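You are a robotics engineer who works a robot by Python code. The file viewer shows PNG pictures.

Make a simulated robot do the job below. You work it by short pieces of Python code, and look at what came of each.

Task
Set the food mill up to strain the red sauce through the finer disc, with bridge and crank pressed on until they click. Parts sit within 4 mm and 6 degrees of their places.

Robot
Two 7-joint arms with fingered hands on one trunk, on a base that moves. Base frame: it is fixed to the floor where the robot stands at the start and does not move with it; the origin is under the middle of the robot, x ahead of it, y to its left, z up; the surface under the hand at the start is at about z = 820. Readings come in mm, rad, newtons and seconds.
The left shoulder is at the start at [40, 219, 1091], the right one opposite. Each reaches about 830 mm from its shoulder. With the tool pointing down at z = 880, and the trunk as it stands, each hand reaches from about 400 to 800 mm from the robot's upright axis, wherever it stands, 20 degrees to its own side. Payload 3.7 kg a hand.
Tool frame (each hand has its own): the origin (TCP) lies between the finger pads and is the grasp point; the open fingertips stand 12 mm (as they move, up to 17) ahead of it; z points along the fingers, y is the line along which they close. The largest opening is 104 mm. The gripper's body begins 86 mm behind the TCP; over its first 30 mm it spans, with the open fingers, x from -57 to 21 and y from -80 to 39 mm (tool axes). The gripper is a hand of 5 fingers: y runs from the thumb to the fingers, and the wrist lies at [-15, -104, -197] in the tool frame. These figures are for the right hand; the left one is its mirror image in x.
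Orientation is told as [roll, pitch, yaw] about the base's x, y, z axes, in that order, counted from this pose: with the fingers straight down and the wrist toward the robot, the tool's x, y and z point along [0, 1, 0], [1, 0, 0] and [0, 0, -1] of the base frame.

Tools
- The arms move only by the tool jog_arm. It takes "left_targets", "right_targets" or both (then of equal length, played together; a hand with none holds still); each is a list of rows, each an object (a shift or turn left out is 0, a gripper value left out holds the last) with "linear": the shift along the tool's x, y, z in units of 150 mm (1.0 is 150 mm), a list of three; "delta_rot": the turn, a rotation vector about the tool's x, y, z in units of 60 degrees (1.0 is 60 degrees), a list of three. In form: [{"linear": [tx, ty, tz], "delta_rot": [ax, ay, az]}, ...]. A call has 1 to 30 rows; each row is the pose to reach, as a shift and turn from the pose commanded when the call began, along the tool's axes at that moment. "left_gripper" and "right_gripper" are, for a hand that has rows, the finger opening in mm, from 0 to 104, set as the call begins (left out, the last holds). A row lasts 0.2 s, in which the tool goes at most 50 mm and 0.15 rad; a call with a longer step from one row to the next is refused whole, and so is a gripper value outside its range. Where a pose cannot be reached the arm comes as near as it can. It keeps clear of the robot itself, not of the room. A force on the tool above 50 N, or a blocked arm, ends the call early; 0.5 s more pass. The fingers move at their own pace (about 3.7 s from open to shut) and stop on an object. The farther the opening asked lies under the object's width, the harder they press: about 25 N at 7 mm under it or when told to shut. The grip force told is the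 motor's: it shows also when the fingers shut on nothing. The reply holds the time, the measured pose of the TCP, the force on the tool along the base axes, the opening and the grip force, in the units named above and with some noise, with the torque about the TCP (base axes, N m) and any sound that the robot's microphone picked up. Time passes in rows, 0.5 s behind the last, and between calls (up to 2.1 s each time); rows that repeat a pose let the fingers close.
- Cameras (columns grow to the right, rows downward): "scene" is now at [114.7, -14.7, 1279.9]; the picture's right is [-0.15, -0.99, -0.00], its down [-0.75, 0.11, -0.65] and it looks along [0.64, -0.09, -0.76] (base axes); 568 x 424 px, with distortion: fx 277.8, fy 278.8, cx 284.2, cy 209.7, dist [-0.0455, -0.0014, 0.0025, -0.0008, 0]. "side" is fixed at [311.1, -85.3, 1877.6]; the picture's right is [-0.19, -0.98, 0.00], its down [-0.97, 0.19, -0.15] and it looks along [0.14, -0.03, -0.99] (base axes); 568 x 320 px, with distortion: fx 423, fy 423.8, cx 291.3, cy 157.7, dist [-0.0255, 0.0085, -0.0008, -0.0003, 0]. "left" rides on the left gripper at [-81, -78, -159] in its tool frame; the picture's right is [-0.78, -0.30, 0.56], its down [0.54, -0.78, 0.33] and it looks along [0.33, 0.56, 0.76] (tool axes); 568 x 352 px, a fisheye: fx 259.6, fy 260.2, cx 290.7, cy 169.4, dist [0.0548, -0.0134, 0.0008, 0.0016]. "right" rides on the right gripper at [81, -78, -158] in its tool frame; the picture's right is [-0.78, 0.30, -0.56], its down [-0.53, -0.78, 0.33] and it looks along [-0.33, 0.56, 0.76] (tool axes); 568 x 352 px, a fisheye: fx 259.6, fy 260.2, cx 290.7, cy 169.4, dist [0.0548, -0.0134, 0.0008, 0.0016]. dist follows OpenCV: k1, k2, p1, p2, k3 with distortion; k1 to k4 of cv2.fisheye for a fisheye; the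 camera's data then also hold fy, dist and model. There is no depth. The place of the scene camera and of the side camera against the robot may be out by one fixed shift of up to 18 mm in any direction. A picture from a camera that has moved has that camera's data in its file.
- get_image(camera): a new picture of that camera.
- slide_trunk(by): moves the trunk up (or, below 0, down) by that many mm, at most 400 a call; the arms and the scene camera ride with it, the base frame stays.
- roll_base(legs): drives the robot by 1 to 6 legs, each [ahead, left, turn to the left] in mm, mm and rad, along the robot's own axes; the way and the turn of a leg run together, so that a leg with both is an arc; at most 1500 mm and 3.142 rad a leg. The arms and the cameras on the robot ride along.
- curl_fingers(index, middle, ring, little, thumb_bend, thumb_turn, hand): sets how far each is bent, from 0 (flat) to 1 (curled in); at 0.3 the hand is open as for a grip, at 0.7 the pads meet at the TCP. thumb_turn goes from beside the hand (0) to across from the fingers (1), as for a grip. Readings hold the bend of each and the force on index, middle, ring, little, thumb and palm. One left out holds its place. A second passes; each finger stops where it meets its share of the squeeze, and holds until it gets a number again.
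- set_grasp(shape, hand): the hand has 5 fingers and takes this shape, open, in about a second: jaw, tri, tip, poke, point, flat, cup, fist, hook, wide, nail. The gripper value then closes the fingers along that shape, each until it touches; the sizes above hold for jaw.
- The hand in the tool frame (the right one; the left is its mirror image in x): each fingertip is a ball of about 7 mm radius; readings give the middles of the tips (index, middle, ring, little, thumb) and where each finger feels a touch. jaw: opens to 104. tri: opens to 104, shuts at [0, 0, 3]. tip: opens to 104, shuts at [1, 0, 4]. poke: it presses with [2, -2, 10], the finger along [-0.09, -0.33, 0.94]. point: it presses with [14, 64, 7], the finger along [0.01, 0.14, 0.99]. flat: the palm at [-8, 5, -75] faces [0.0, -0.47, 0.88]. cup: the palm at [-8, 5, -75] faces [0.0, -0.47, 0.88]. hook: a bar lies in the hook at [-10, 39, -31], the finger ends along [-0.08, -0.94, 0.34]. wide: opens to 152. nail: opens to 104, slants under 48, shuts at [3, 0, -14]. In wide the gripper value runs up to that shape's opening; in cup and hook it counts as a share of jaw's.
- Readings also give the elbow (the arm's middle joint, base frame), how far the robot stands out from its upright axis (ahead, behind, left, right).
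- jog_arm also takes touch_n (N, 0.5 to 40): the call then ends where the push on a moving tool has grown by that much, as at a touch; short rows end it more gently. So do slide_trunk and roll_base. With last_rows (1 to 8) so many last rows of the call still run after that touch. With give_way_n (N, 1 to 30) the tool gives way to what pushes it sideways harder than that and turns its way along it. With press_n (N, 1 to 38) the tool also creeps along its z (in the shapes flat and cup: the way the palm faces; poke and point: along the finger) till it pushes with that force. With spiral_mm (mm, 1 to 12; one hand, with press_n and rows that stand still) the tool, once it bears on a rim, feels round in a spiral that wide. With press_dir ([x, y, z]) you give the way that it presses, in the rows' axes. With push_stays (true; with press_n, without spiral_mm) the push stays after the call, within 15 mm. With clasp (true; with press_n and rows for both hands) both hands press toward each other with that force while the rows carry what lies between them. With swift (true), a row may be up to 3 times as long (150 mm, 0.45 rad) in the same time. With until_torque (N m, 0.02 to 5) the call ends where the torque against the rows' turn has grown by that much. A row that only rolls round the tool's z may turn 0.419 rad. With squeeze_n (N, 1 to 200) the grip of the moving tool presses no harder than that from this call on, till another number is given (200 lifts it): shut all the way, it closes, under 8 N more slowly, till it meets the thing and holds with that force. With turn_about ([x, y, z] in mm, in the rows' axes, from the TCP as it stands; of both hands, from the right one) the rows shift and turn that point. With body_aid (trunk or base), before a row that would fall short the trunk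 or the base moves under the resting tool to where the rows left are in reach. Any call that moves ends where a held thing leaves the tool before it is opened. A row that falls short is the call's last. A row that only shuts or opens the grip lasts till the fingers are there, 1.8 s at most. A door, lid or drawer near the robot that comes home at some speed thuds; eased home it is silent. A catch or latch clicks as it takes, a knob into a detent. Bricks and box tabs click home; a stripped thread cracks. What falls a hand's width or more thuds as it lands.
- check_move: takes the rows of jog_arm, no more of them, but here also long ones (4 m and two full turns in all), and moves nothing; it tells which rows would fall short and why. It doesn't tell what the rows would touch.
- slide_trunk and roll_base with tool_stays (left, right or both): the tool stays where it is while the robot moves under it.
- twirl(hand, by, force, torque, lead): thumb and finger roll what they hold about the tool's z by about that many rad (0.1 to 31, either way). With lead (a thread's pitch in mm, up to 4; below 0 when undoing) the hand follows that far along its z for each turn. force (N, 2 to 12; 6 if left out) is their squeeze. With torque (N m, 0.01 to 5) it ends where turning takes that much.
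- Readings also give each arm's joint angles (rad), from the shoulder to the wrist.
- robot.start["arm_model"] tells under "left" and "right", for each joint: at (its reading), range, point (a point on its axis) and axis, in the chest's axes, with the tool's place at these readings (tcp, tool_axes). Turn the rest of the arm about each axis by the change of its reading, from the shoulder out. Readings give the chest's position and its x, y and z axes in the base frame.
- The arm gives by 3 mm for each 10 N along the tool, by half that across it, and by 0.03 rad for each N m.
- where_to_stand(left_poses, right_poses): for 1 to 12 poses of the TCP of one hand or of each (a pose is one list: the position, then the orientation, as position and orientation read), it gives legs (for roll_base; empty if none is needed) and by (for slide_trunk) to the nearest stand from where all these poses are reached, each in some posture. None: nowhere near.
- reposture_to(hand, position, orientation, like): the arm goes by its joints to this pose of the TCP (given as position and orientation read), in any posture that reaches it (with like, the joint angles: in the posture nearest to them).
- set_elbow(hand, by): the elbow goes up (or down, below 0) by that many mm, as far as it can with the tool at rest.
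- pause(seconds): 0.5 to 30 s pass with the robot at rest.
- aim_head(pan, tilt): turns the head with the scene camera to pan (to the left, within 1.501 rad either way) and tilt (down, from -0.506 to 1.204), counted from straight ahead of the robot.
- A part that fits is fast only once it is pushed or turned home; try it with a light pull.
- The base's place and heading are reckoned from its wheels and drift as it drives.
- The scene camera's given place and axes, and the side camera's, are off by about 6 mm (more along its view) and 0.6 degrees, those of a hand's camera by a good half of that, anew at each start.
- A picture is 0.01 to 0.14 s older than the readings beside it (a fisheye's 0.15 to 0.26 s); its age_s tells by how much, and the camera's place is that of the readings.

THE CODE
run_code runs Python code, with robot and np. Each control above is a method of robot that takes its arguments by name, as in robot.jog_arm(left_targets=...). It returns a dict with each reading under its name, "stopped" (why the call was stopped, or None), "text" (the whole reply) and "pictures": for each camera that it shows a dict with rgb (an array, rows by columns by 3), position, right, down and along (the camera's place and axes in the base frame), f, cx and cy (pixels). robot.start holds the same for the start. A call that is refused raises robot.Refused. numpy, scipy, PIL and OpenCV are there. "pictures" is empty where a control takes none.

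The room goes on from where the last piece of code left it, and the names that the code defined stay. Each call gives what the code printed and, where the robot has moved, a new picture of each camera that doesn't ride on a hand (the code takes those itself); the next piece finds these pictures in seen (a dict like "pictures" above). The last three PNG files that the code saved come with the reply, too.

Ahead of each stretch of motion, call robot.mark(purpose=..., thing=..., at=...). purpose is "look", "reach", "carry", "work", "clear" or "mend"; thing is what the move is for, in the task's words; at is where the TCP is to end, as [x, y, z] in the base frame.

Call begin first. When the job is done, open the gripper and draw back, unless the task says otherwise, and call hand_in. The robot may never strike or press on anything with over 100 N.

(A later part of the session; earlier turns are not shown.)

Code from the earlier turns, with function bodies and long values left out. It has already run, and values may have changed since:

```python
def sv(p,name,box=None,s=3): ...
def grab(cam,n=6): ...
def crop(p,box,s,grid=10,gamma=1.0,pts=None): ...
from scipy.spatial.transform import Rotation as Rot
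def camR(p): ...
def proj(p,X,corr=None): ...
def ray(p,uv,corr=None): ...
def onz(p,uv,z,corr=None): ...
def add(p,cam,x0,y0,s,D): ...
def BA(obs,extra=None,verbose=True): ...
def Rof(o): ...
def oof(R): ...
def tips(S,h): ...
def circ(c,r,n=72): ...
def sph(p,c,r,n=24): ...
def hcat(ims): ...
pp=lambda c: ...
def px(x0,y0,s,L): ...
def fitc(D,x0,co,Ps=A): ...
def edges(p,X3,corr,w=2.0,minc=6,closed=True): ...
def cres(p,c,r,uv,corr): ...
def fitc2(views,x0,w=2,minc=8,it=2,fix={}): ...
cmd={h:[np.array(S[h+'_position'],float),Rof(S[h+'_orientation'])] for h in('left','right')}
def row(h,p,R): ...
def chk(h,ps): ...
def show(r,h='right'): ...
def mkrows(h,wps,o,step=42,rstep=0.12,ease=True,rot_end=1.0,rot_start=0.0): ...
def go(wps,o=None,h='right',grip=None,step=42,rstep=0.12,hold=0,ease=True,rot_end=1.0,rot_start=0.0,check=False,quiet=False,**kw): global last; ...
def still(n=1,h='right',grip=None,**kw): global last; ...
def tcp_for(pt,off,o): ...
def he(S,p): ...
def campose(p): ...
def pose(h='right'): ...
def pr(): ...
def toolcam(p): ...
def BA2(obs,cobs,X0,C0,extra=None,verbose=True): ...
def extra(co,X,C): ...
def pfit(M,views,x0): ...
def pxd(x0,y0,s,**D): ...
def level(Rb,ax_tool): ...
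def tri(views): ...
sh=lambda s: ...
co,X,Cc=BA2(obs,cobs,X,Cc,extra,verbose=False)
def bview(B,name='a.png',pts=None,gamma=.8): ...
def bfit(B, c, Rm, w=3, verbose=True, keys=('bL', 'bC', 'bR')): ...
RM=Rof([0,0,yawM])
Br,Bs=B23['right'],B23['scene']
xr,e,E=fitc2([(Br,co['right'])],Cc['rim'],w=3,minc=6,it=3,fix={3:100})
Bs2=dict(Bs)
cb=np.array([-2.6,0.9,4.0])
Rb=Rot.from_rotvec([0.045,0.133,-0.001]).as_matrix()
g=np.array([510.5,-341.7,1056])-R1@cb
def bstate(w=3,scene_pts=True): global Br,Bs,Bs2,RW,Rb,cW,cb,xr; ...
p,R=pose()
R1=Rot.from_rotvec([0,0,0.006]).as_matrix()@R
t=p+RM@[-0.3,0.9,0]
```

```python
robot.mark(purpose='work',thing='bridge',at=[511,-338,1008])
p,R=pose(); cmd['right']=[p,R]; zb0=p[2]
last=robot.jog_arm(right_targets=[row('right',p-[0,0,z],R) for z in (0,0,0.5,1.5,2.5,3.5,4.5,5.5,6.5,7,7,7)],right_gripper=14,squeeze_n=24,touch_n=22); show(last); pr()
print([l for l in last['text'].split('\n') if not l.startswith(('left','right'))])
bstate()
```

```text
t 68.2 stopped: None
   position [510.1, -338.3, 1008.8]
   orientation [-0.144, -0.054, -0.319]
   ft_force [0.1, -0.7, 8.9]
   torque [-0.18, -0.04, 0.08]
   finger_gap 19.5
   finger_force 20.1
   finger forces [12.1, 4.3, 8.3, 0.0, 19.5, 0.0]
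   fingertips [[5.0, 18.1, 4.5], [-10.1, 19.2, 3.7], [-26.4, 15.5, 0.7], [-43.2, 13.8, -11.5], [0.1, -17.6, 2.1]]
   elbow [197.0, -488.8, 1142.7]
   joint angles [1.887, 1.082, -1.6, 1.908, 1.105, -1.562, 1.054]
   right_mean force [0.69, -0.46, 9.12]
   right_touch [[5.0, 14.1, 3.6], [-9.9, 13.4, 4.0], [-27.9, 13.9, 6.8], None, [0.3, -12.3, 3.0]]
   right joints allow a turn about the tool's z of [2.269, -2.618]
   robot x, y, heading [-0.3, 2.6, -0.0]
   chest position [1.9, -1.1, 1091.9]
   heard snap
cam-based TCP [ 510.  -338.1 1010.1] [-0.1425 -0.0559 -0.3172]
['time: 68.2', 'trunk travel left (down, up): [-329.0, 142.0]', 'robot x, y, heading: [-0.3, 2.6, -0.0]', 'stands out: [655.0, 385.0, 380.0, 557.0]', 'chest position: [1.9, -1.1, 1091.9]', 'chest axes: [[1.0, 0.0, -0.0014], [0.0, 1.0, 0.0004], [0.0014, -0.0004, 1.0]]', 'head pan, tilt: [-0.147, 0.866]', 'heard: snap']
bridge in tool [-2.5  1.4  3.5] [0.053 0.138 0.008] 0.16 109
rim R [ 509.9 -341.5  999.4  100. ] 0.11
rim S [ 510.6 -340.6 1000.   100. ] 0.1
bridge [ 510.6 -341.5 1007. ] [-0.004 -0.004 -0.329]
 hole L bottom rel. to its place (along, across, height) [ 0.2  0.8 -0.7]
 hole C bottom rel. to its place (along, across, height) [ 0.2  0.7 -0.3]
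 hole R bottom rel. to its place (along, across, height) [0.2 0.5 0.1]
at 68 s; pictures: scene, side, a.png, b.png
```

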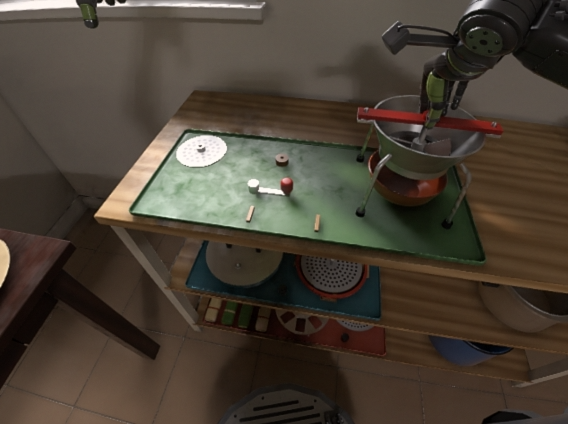

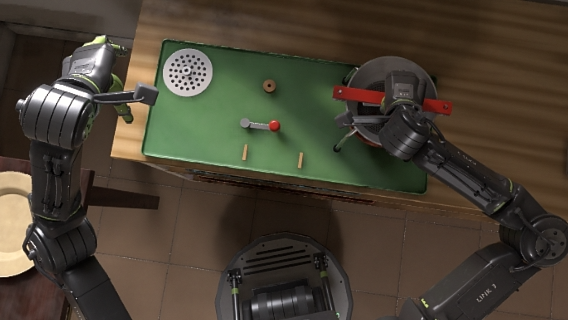

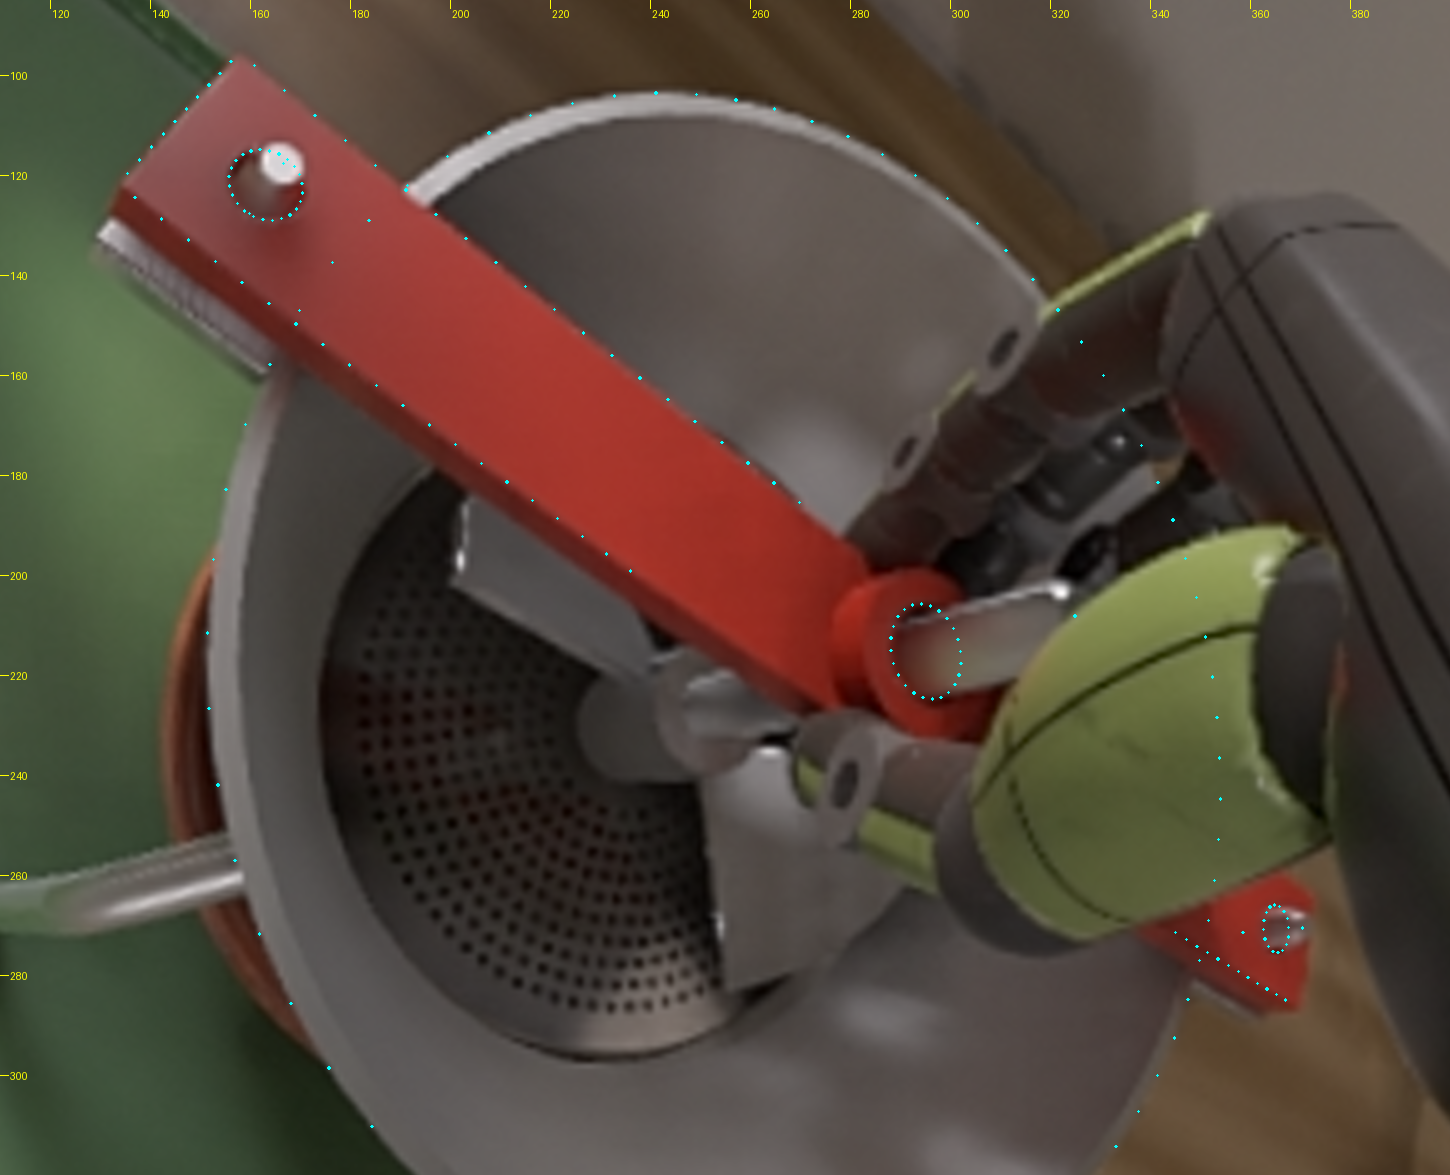

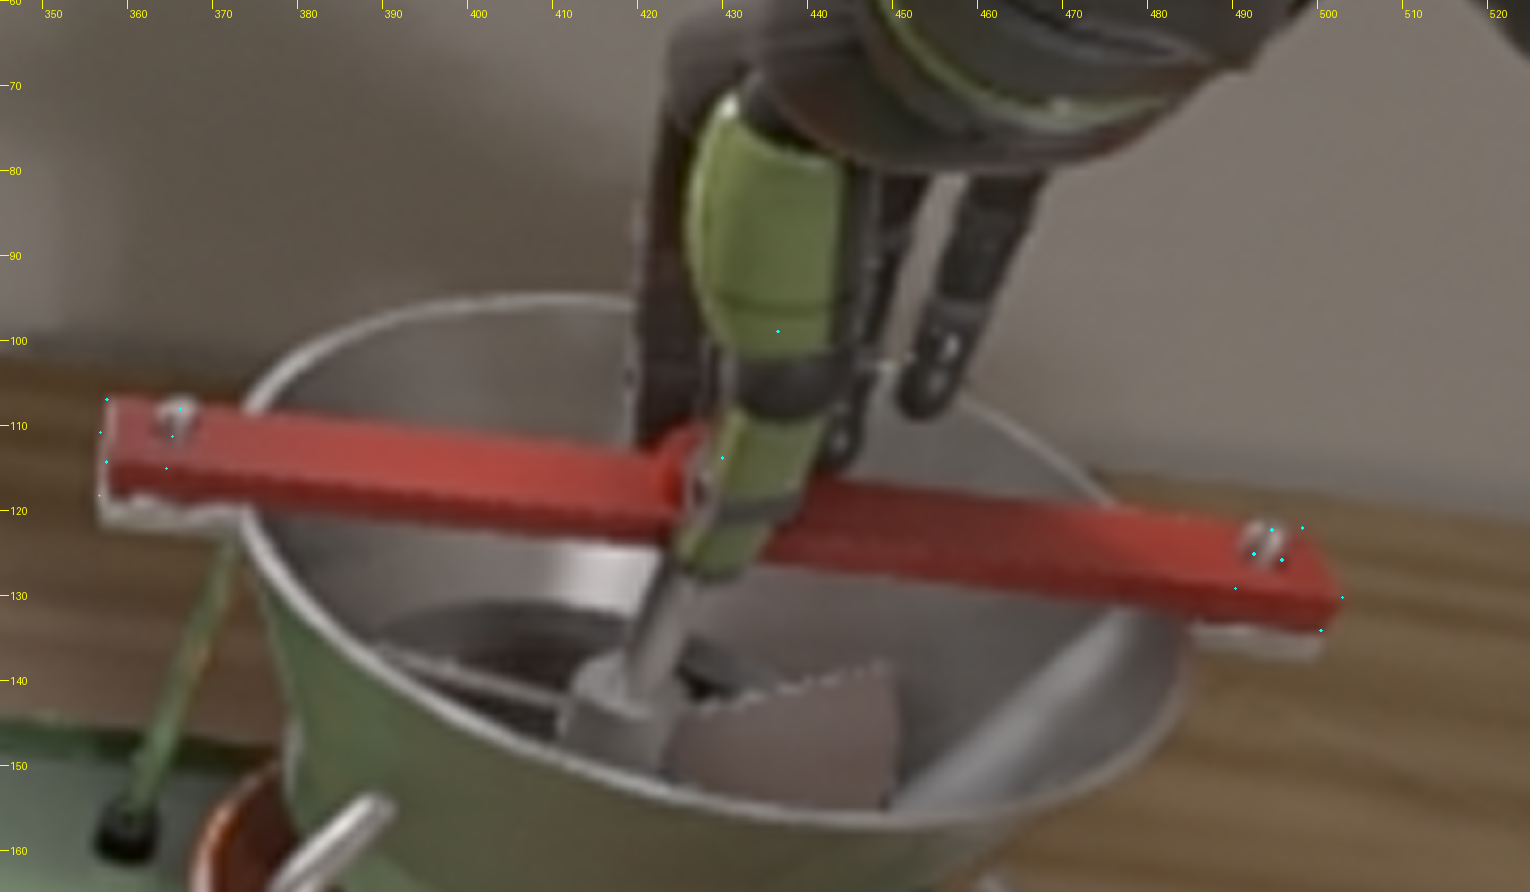

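```python
robot.mark(purpose='work',thing='bridge',at=[511,-338,1012])
p,R=pose(); cmd['right']=[p,R]
last=robot.jog_arm(right_targets=[row('right',p+[0,0,z],R) for z in (3,6,7.5,8.5,8.5,8.5,8.5)]); show(last); pr()
bstate()
```

```text
t 69.7 stopped: None
   position [510.3, -339.2, 1011.0]
   orientation [-0.142, -0.045, -0.319]
   ft_force [2.5, 0.9, -2.7]
   torque [-0.04, -0.05, 0.08]
   finger_gap 19.5
   finger_force 20.1
   finger forces [12.7, 4.7, 4.2, 0.0, 18.1, 0.0]
   fingertips [[5.1, 19.0, 4.0], [-10.1, 19.2, 3.7], [-26.4, 15.5, 0.7], [-43.2, 13.8, -11.5], [0.6, -16.0, 1.7]]
   elbow [196.3, -490.5, 1143.2]
   joint angles [1.89, 1.084, -1.595, 1.906, 1.117, -1.569, 1.049]
   right_mean force [2.24, 1.54, -2.59]
   right_touch [[5.6, 13.1, 3.4], [-9.9, 12.6, 4.8], [-29.2, 14.5, 8.0], None, [0.5, -11.5, 1.7]]
   right joints allow a turn about the tool's z of [2.094, -2.443]
   robot x, y, heading [-0.3, 2.6, -0.0]
   chest position [3.5, -1.7, 1092.2]
cam-based TCP [ 510.6 -338.4 1012.3] [-0.141  -0.0462 -0.3184]
bridge in tool [-2.2  1.7  4.2] [0.047 0.133 0.011] 0.19 102
rim R [ 510.9 -341.8 1000.8  100. ] 0.11
rim S [ 510.6 -340.7 1000.   100. ] 0.1
bridge [ 511.5 -341.6 1008.6] [-0.007 -0.    -0.333]
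 hole L bottom rel. to its place (along, across, height) [ 0.3  1.  -1. ]
 hole C bottom rel. to its place (along, across, height) [ 0.3  0.5 -0.2]
 hole R bottom rel. to its place (along, across, height) [ 0.3 -0.   0.6]
at 70 s; pictures: scene, side, a.png, b.png
```

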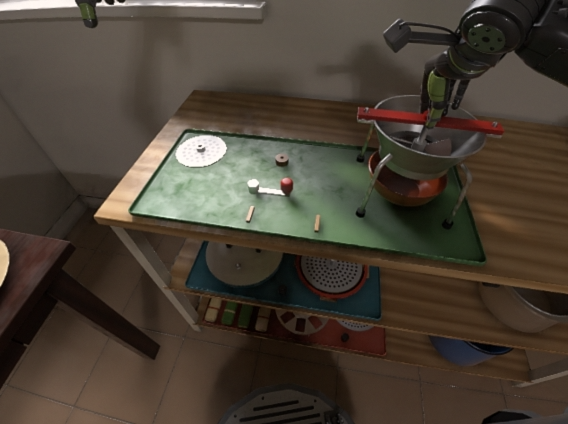

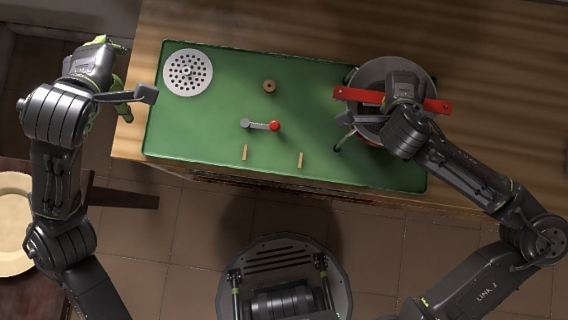

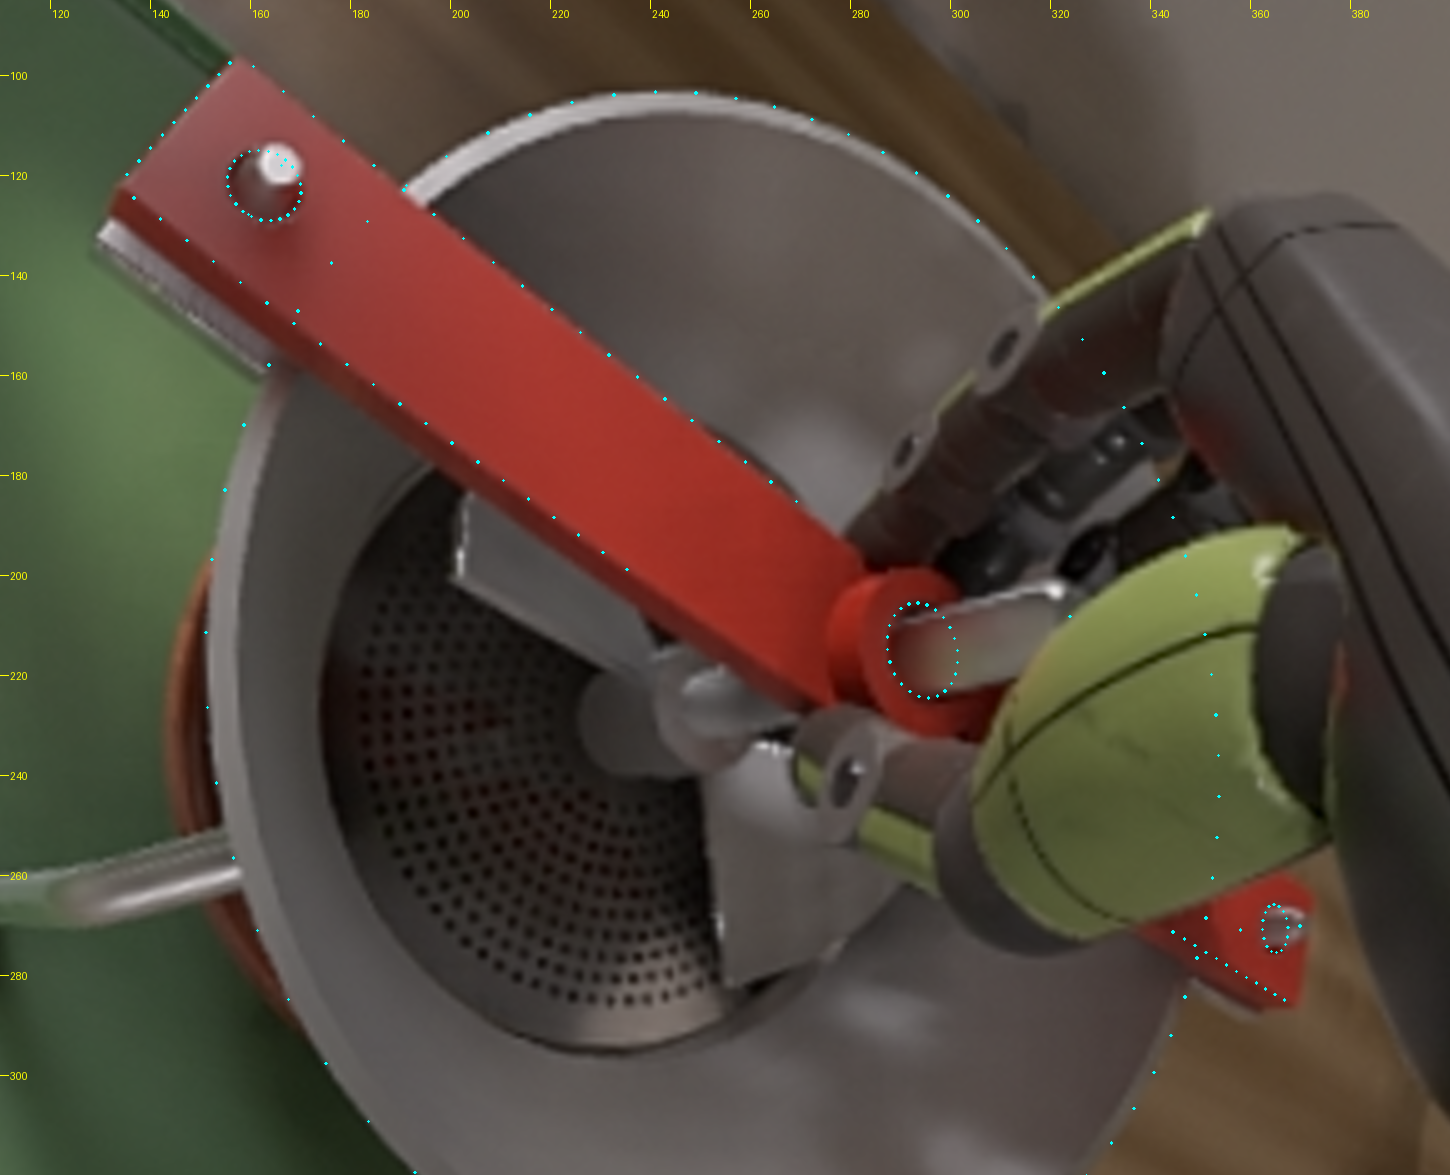

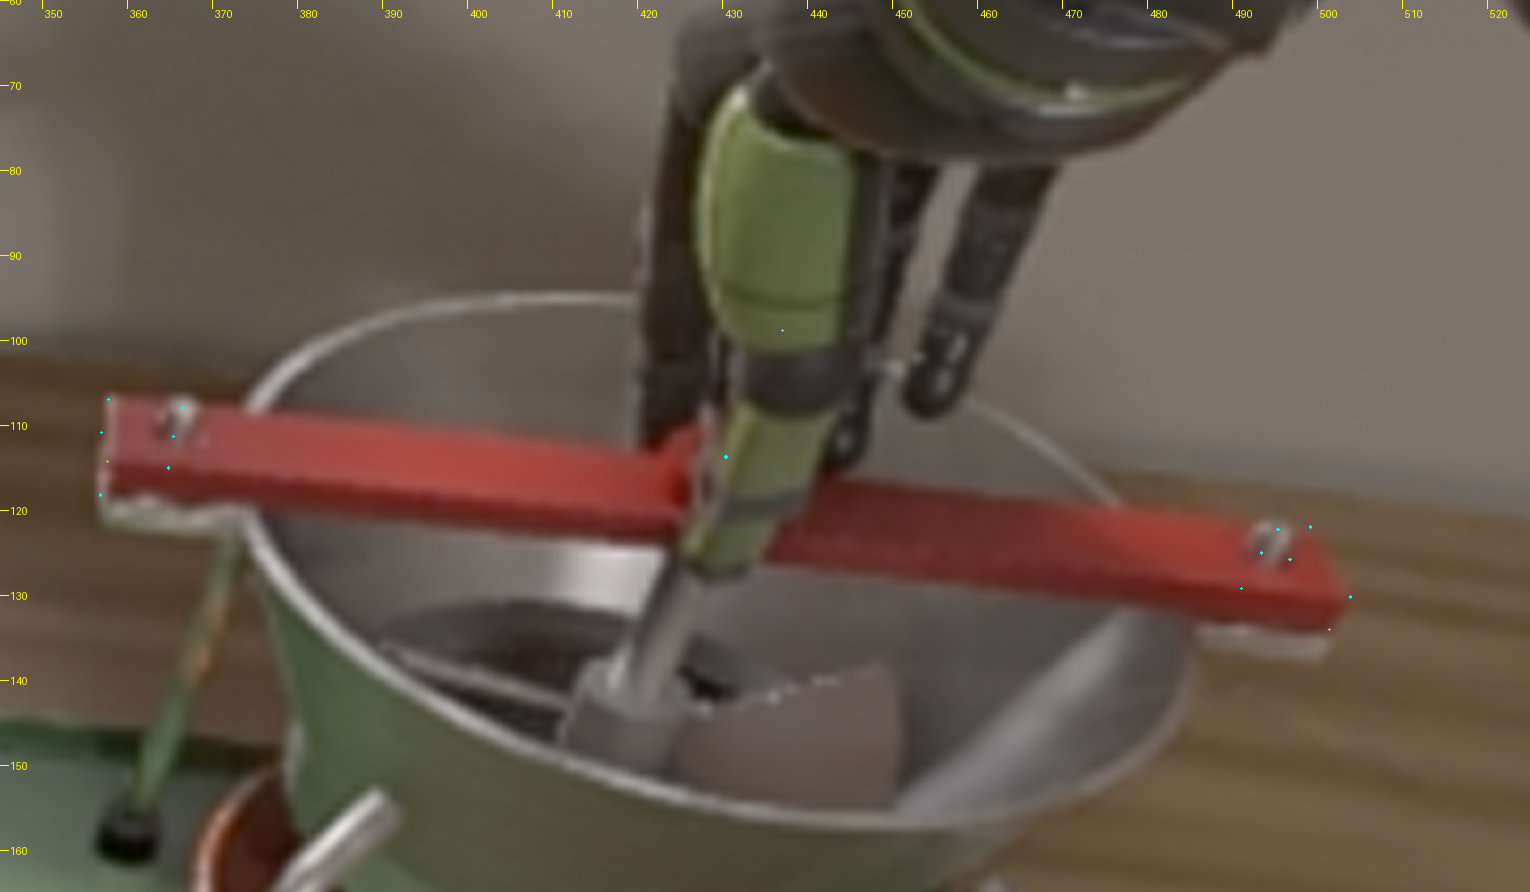

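```python
robot.mark(purpose='clear',thing='bridge',at=[510,-338,1075])
p,R=pose(); cmd['right']=[p,R]
last=robot.jog_arm(right_targets=[row('right',p+[0.7,0.5,z],R) for z in (-1.5,-1.5,-1,2,10,25,45,60)],right_gripper=42); show(last)
oc=[0,0,-0.315]; g=tcp_for([557.3,-14.8,844.5],[-2.5,1,0],oc)
robot.mark(purpose='reach',thing='crank',at=g.tolist())
go([[518,-290,1082],[535,-170,1062],[552,-50,975],[g[0],g[1],884]],oc,check=True,rot_end=0.8,hold=1); pr()
B30=grab('right',4)
crop(B30,(180,130,420,330),5.5,grid=20,gamma=.8,pts=proj(B30,circ(X['chub'],12.3,24),co['right'])).save('a.png')
```

```text
t 71.7 stopped: None
   position [512.5, -337.5, 1070.9]
   orientation [-0.138, -0.044, -0.322]
   ft_force [0.0, 0.3, -0.9]
   torque [-0.01, 0.0, -0.04]
   finger_gap 43.1
   finger_force 0.1
   finger forces [0.0, 0.1, 0.0, 0.1, 0.1, 0.1]
   fingertips [[4.4, 27.9, 4.7], [-11.3, 29.2, 3.6], [-26.7, 28.2, -0.4], [-43.5, 29.8, -11.3], [-0.3, -29.6, 2.2]]
   elbow [207.7, -479.4, 1161.6]
   joint angles [1.974, 1.025, -1.52, 1.801, 1.194, -1.672, 0.96]
   right joints allow a turn about the tool's z of [1.92, -2.269]
   robot x, y, heading [-0.3, 2.6, -0.0]
   chest position [3.0, -1.3, 1091.0]
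13 every row is in reach
right fingertips at the last pose, as now bent (base frame): [[584.0, -16.0, 881.0], [580.0, -32.0, 881.0], [575.0, -47.0, 885.0], [572.0, -62.0, 897.0], [529.0, -3.0, 882.0]]
t 75.4 stopped: None
   position [555.8, -12.8, 885.2]
   orientation [-0.001, -0.004, -0.317]
   ft_force [-0.2, 0.5, -0.4]
   torque [0.0, 0.0, 0.02]
   finger_gap 43.1
   finger_force 0.0
   finger forces [0.0, 0.1, 0.0, 0.1, 0.1, 0.1]
   fingertips [[4.4, 27.9, 4.7], [-11.4, 28.2, 4.4], [-26.7, 28.2, -0.4], [-43.5, 29.8, -11.3], [-0.3, -29.6, 2.2]]
   elbow [351.9, -272.3, 1111.1]
   joint angles [1.644, 0.225, -1.695, 1.538, 0.997, -1.515, 1.672]
   right joints allow a turn about the tool's z of [1.396, -2.618]
   robot x, y, heading [-0.3, 2.6, -0.0]
   chest position [4.2, 0.1, 1092.7]
cam-based TCP [556.3 -13.1 886.4] [-0.0015 -0.0008 -0.3129]
at 75 s; pictures: scene, side, a.png
```

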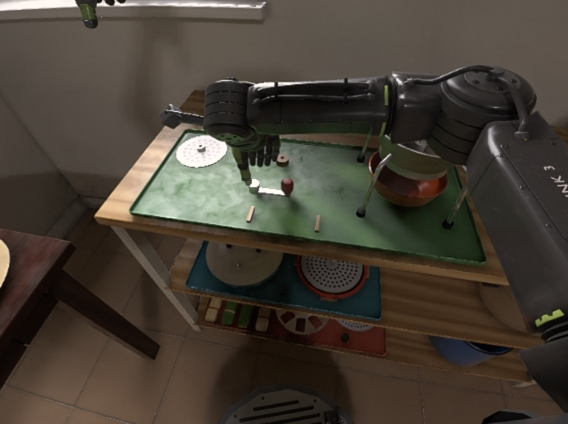

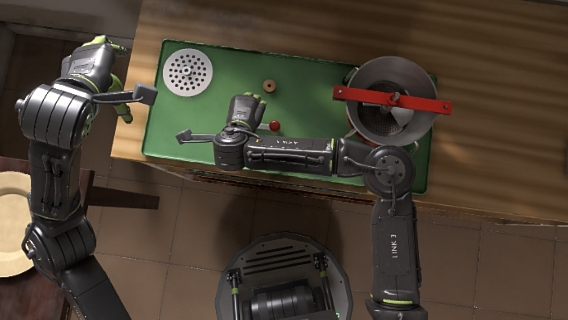

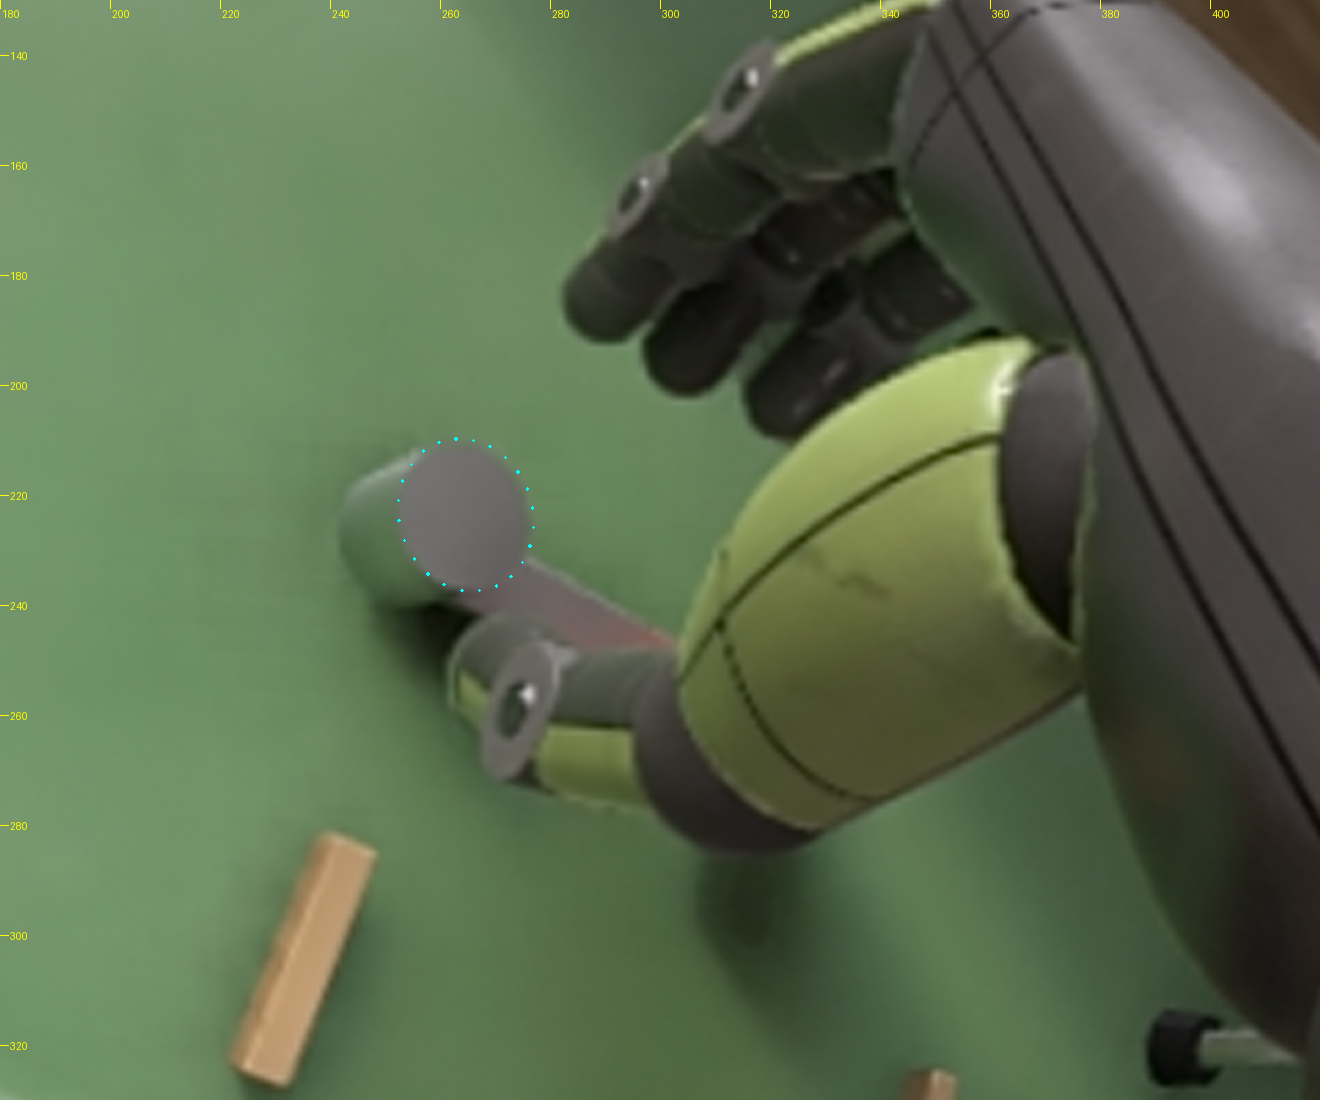

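```python
g=tcp_for([557.3,-14.8,844.0],[-2.5,1,0],oc)
go([g],oc,step=14,grip=37,hold=1); pr()
B31={c_:grab(c_,4) for c_ in ['right','scene']}
hcat([crop(B31['right'],(240,170,380,290),6,grid=20,gamma=.8,pts=proj(B31['right'],np.vstack([circ(X['chub'],12.3,24),circ(X['chub']-[0,0,22],12.3,24)]),co['right'])),crop(B31['scene'],(235,155,305,215),10,gamma=.8)]).save('a.png')
```

```text
t 77.1 stopped: None
   position [557.4, -10.4, 843.4]
   orientation [0.0, -0.001, -0.315]
   ft_force [0.1, -0.5, 0.4]
   torque [0.0, 0.01, 0.01]
   finger_gap 38.2
   finger_force 0.1
   finger forces [0.1, 0.0, 0.1, 0.0, 0.0, 0.1]
   fingertips [[6.0, 25.8, 4.2], [-10.7, 24.2, 3.8], [-26.7, 27.0, -0.7], [-42.8, 28.4, -12.2], [-0.3, -26.0, 3.1]]
   elbow [354.1, -265.1, 1088.0]
   joint angles [1.566, 0.213, -1.73, 1.513, 0.922, -1.471, 1.705]
   right joints allow a turn about the tool's z of [1.396, -2.443]
   robot x, y, heading [-0.3, 2.6, -0.0]
   chest position [4.2, 0.2, 1092.7]
cam-based TCP [558.4 -11.1 843.5] [-0.0001 -0.0013 -0.3159]
at 77 s; pictures: scene, side, a.png
```

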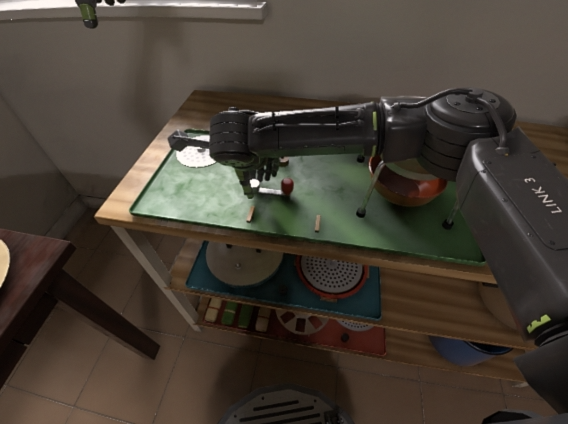

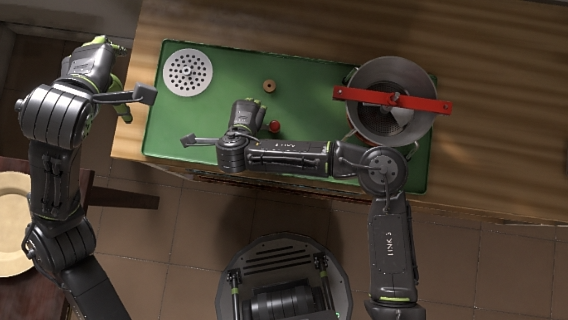

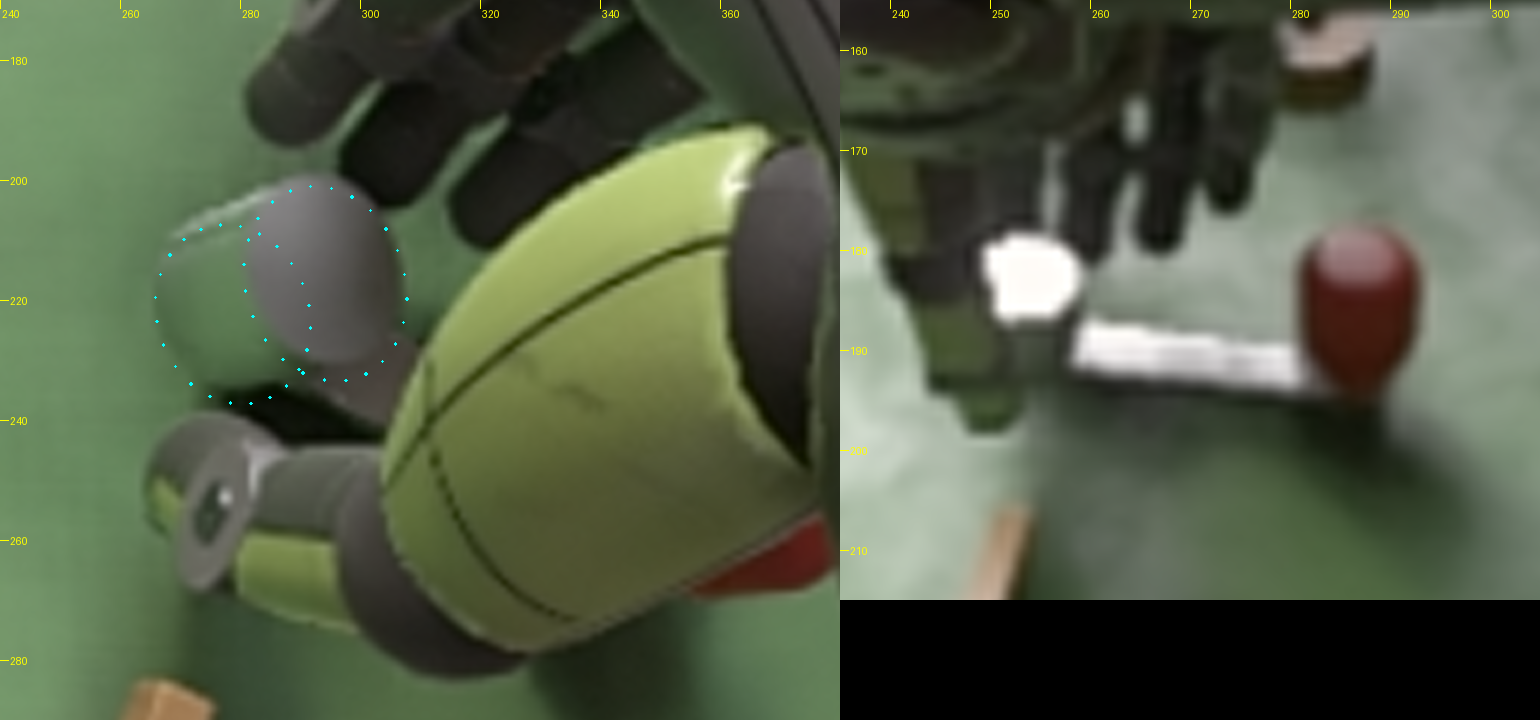

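```python
still(3,grip=10,squeeze_n=22); pr()
B32={c_:grab(c_,4) for c_ in ['right','scene']}; S32=last
hcat([crop(B32['right'],(240,170,390,290),6,grid=20,gamma=.8,pts=proj(B32['right'],np.vstack([circ(X['chub'],12.3,24),circ(X['chub']-[0,0,22],12.3,24)]),co['right'])),crop(B32['scene'],(235,155,305,215),10,gamma=.8)]).save('a.png')
```

```text
t 78.5 stopped: None
   position [556.9, -10.6, 843.4]
   orientation [-0.002, -0.001, -0.315]
   ft_force [0.0, 0.7, 0.3]
   torque [0.0, 0.03, 0.01]
   finger_gap 18.5
   finger_force 15.5
   finger forces [6.6, 3.5, 0.0, 0.0, 11.3, 0.0]
   fingertips [[7.2, 14.8, 3.9], [-12.0, 16.2, 2.9], [-27.2, 12.4, 0.0], [-42.7, 13.2, -11.9], [-0.3, -14.4, 1.5]]
   elbow [354.1, -265.1, 1088.0]
   joint angles [1.566, 0.213, -1.73, 1.517, 0.922, -1.471, 1.705]
   right_mean force [-0.03, 0.03, -0.1]
   right_touch [[3.9, 11.8, 2.8], [-7.1, 12.1, 3.1], None, None, [0.3, -8.5, 2.7]]
   right joints allow a turn about the tool's z of [1.396, -2.443]
   robot x, y, heading [-0.3, 2.6, -0.0]
   chest position [4.2, 0.2, 1092.7]
cam-based TCP [558.  -11.3 843.5] [-0.0005 -0.0014 -0.316 ]
at 78 s; pictures: scene, side, a.png
```

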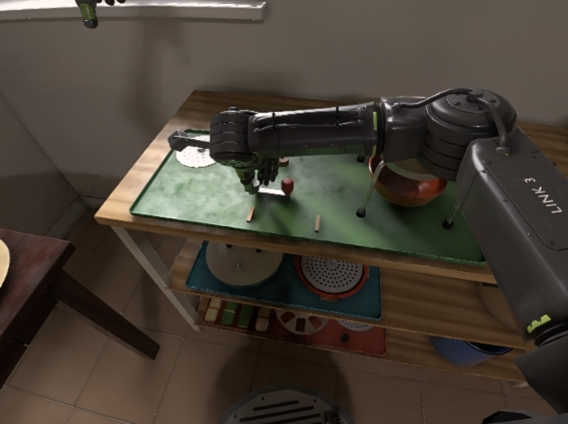

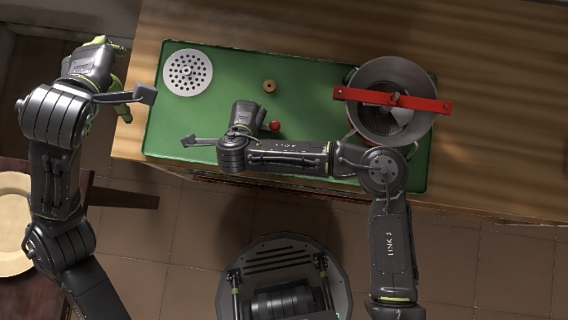

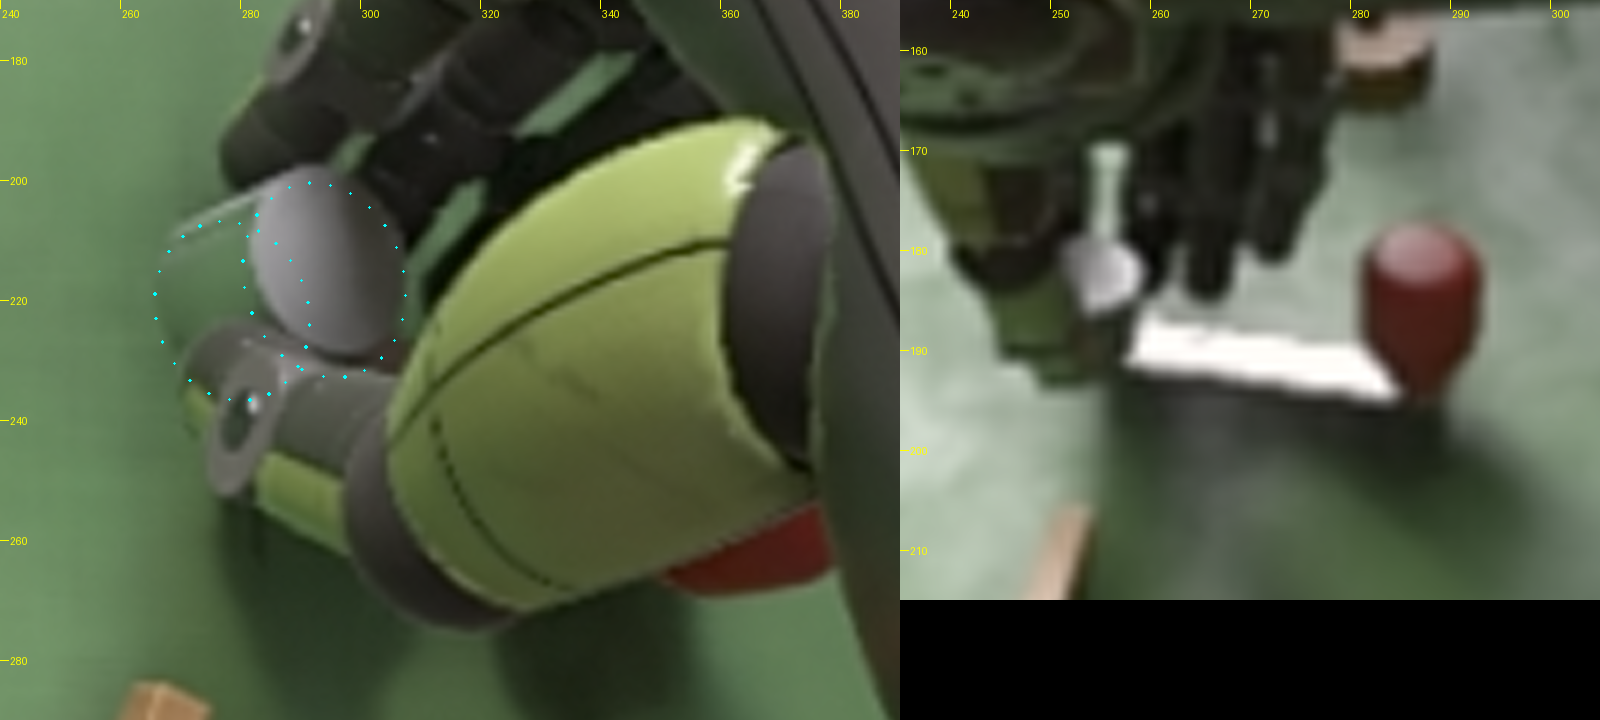

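```python
g=tcp_for([511,-341.4,1074],[-2.5,2,0],oc)
robot.mark(purpose='carry',thing='crank',at=[g[0],g[1],1044])
p,R=pose()
go([p+[0,0,40],[550,-55,1000],[535,-150,1085],[518,-280,1098],[g[0]+1,g[1]+10,1092],g],oc,step=38,check=True,hold=1); pr()
B33={c_:grab(c_,5) for c_ in ['right','scene','side']}; S33=last
crop(B33['right'],(215,170,395,290),8,grid=20,gamma=.8).save('a.png')
hcat([crop(B33['scene'],(405,45,510,135),10,gamma=.7),crop(B33['side'],(390,60,460,130),6,gamma=.7)]).save('b.png')
```

```text
16 every row is in reach
right fingertips at the last pose, as now bent (base frame): [[525.0, -337.0, 1068.0], [520.0, -355.0, 1069.0], [512.0, -368.0, 1072.0], [508.0, -383.0, 1084.0], [496.0, -334.0, 1070.0]]
t 82.5 stopped: None
   position [509.9, -338.8, 1071.9]
   orientation [0.002, -0.001, -0.317]
   ft_force [0.4, -0.1, -0.4]
   torque [-0.01, -0.03, 0.01]
   finger_gap 17.5
   finger_force 15.3
   finger forces [7.6, 6.3, 0.0, 0.0, 11.6, 0.0]
   fingertips [[6.7, 15.0, 4.5], [-10.1, 15.2, 3.8], [-26.7, 11.1, 0.2], [-42.7, 13.2, -11.9], [-0.1, -15.6, 2.1]]
   elbow [193.4, -490.5, 1153.9]
   joint angles [1.932, 1.082, -1.443, 1.773, 1.285, -1.613, 0.948]
   right_touch [[3.5, 11.1, 3.4], [-7.6, 11.6, 2.0], None, None, [-1.0, -9.9, 1.3]]
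   right joints allow a turn about the tool's z of [1.92, -2.094]
   robot x, y, heading [-0.3, 2.6, -0.0]
   chest position [2.0, -1.8, 1091.0]
cam-based TCP [ 509.5 -339.3 1073.3] [ 0.0025 -0.0029 -0.314 ]
at 83 s; pictures: scene, side, a.png, b.png
```

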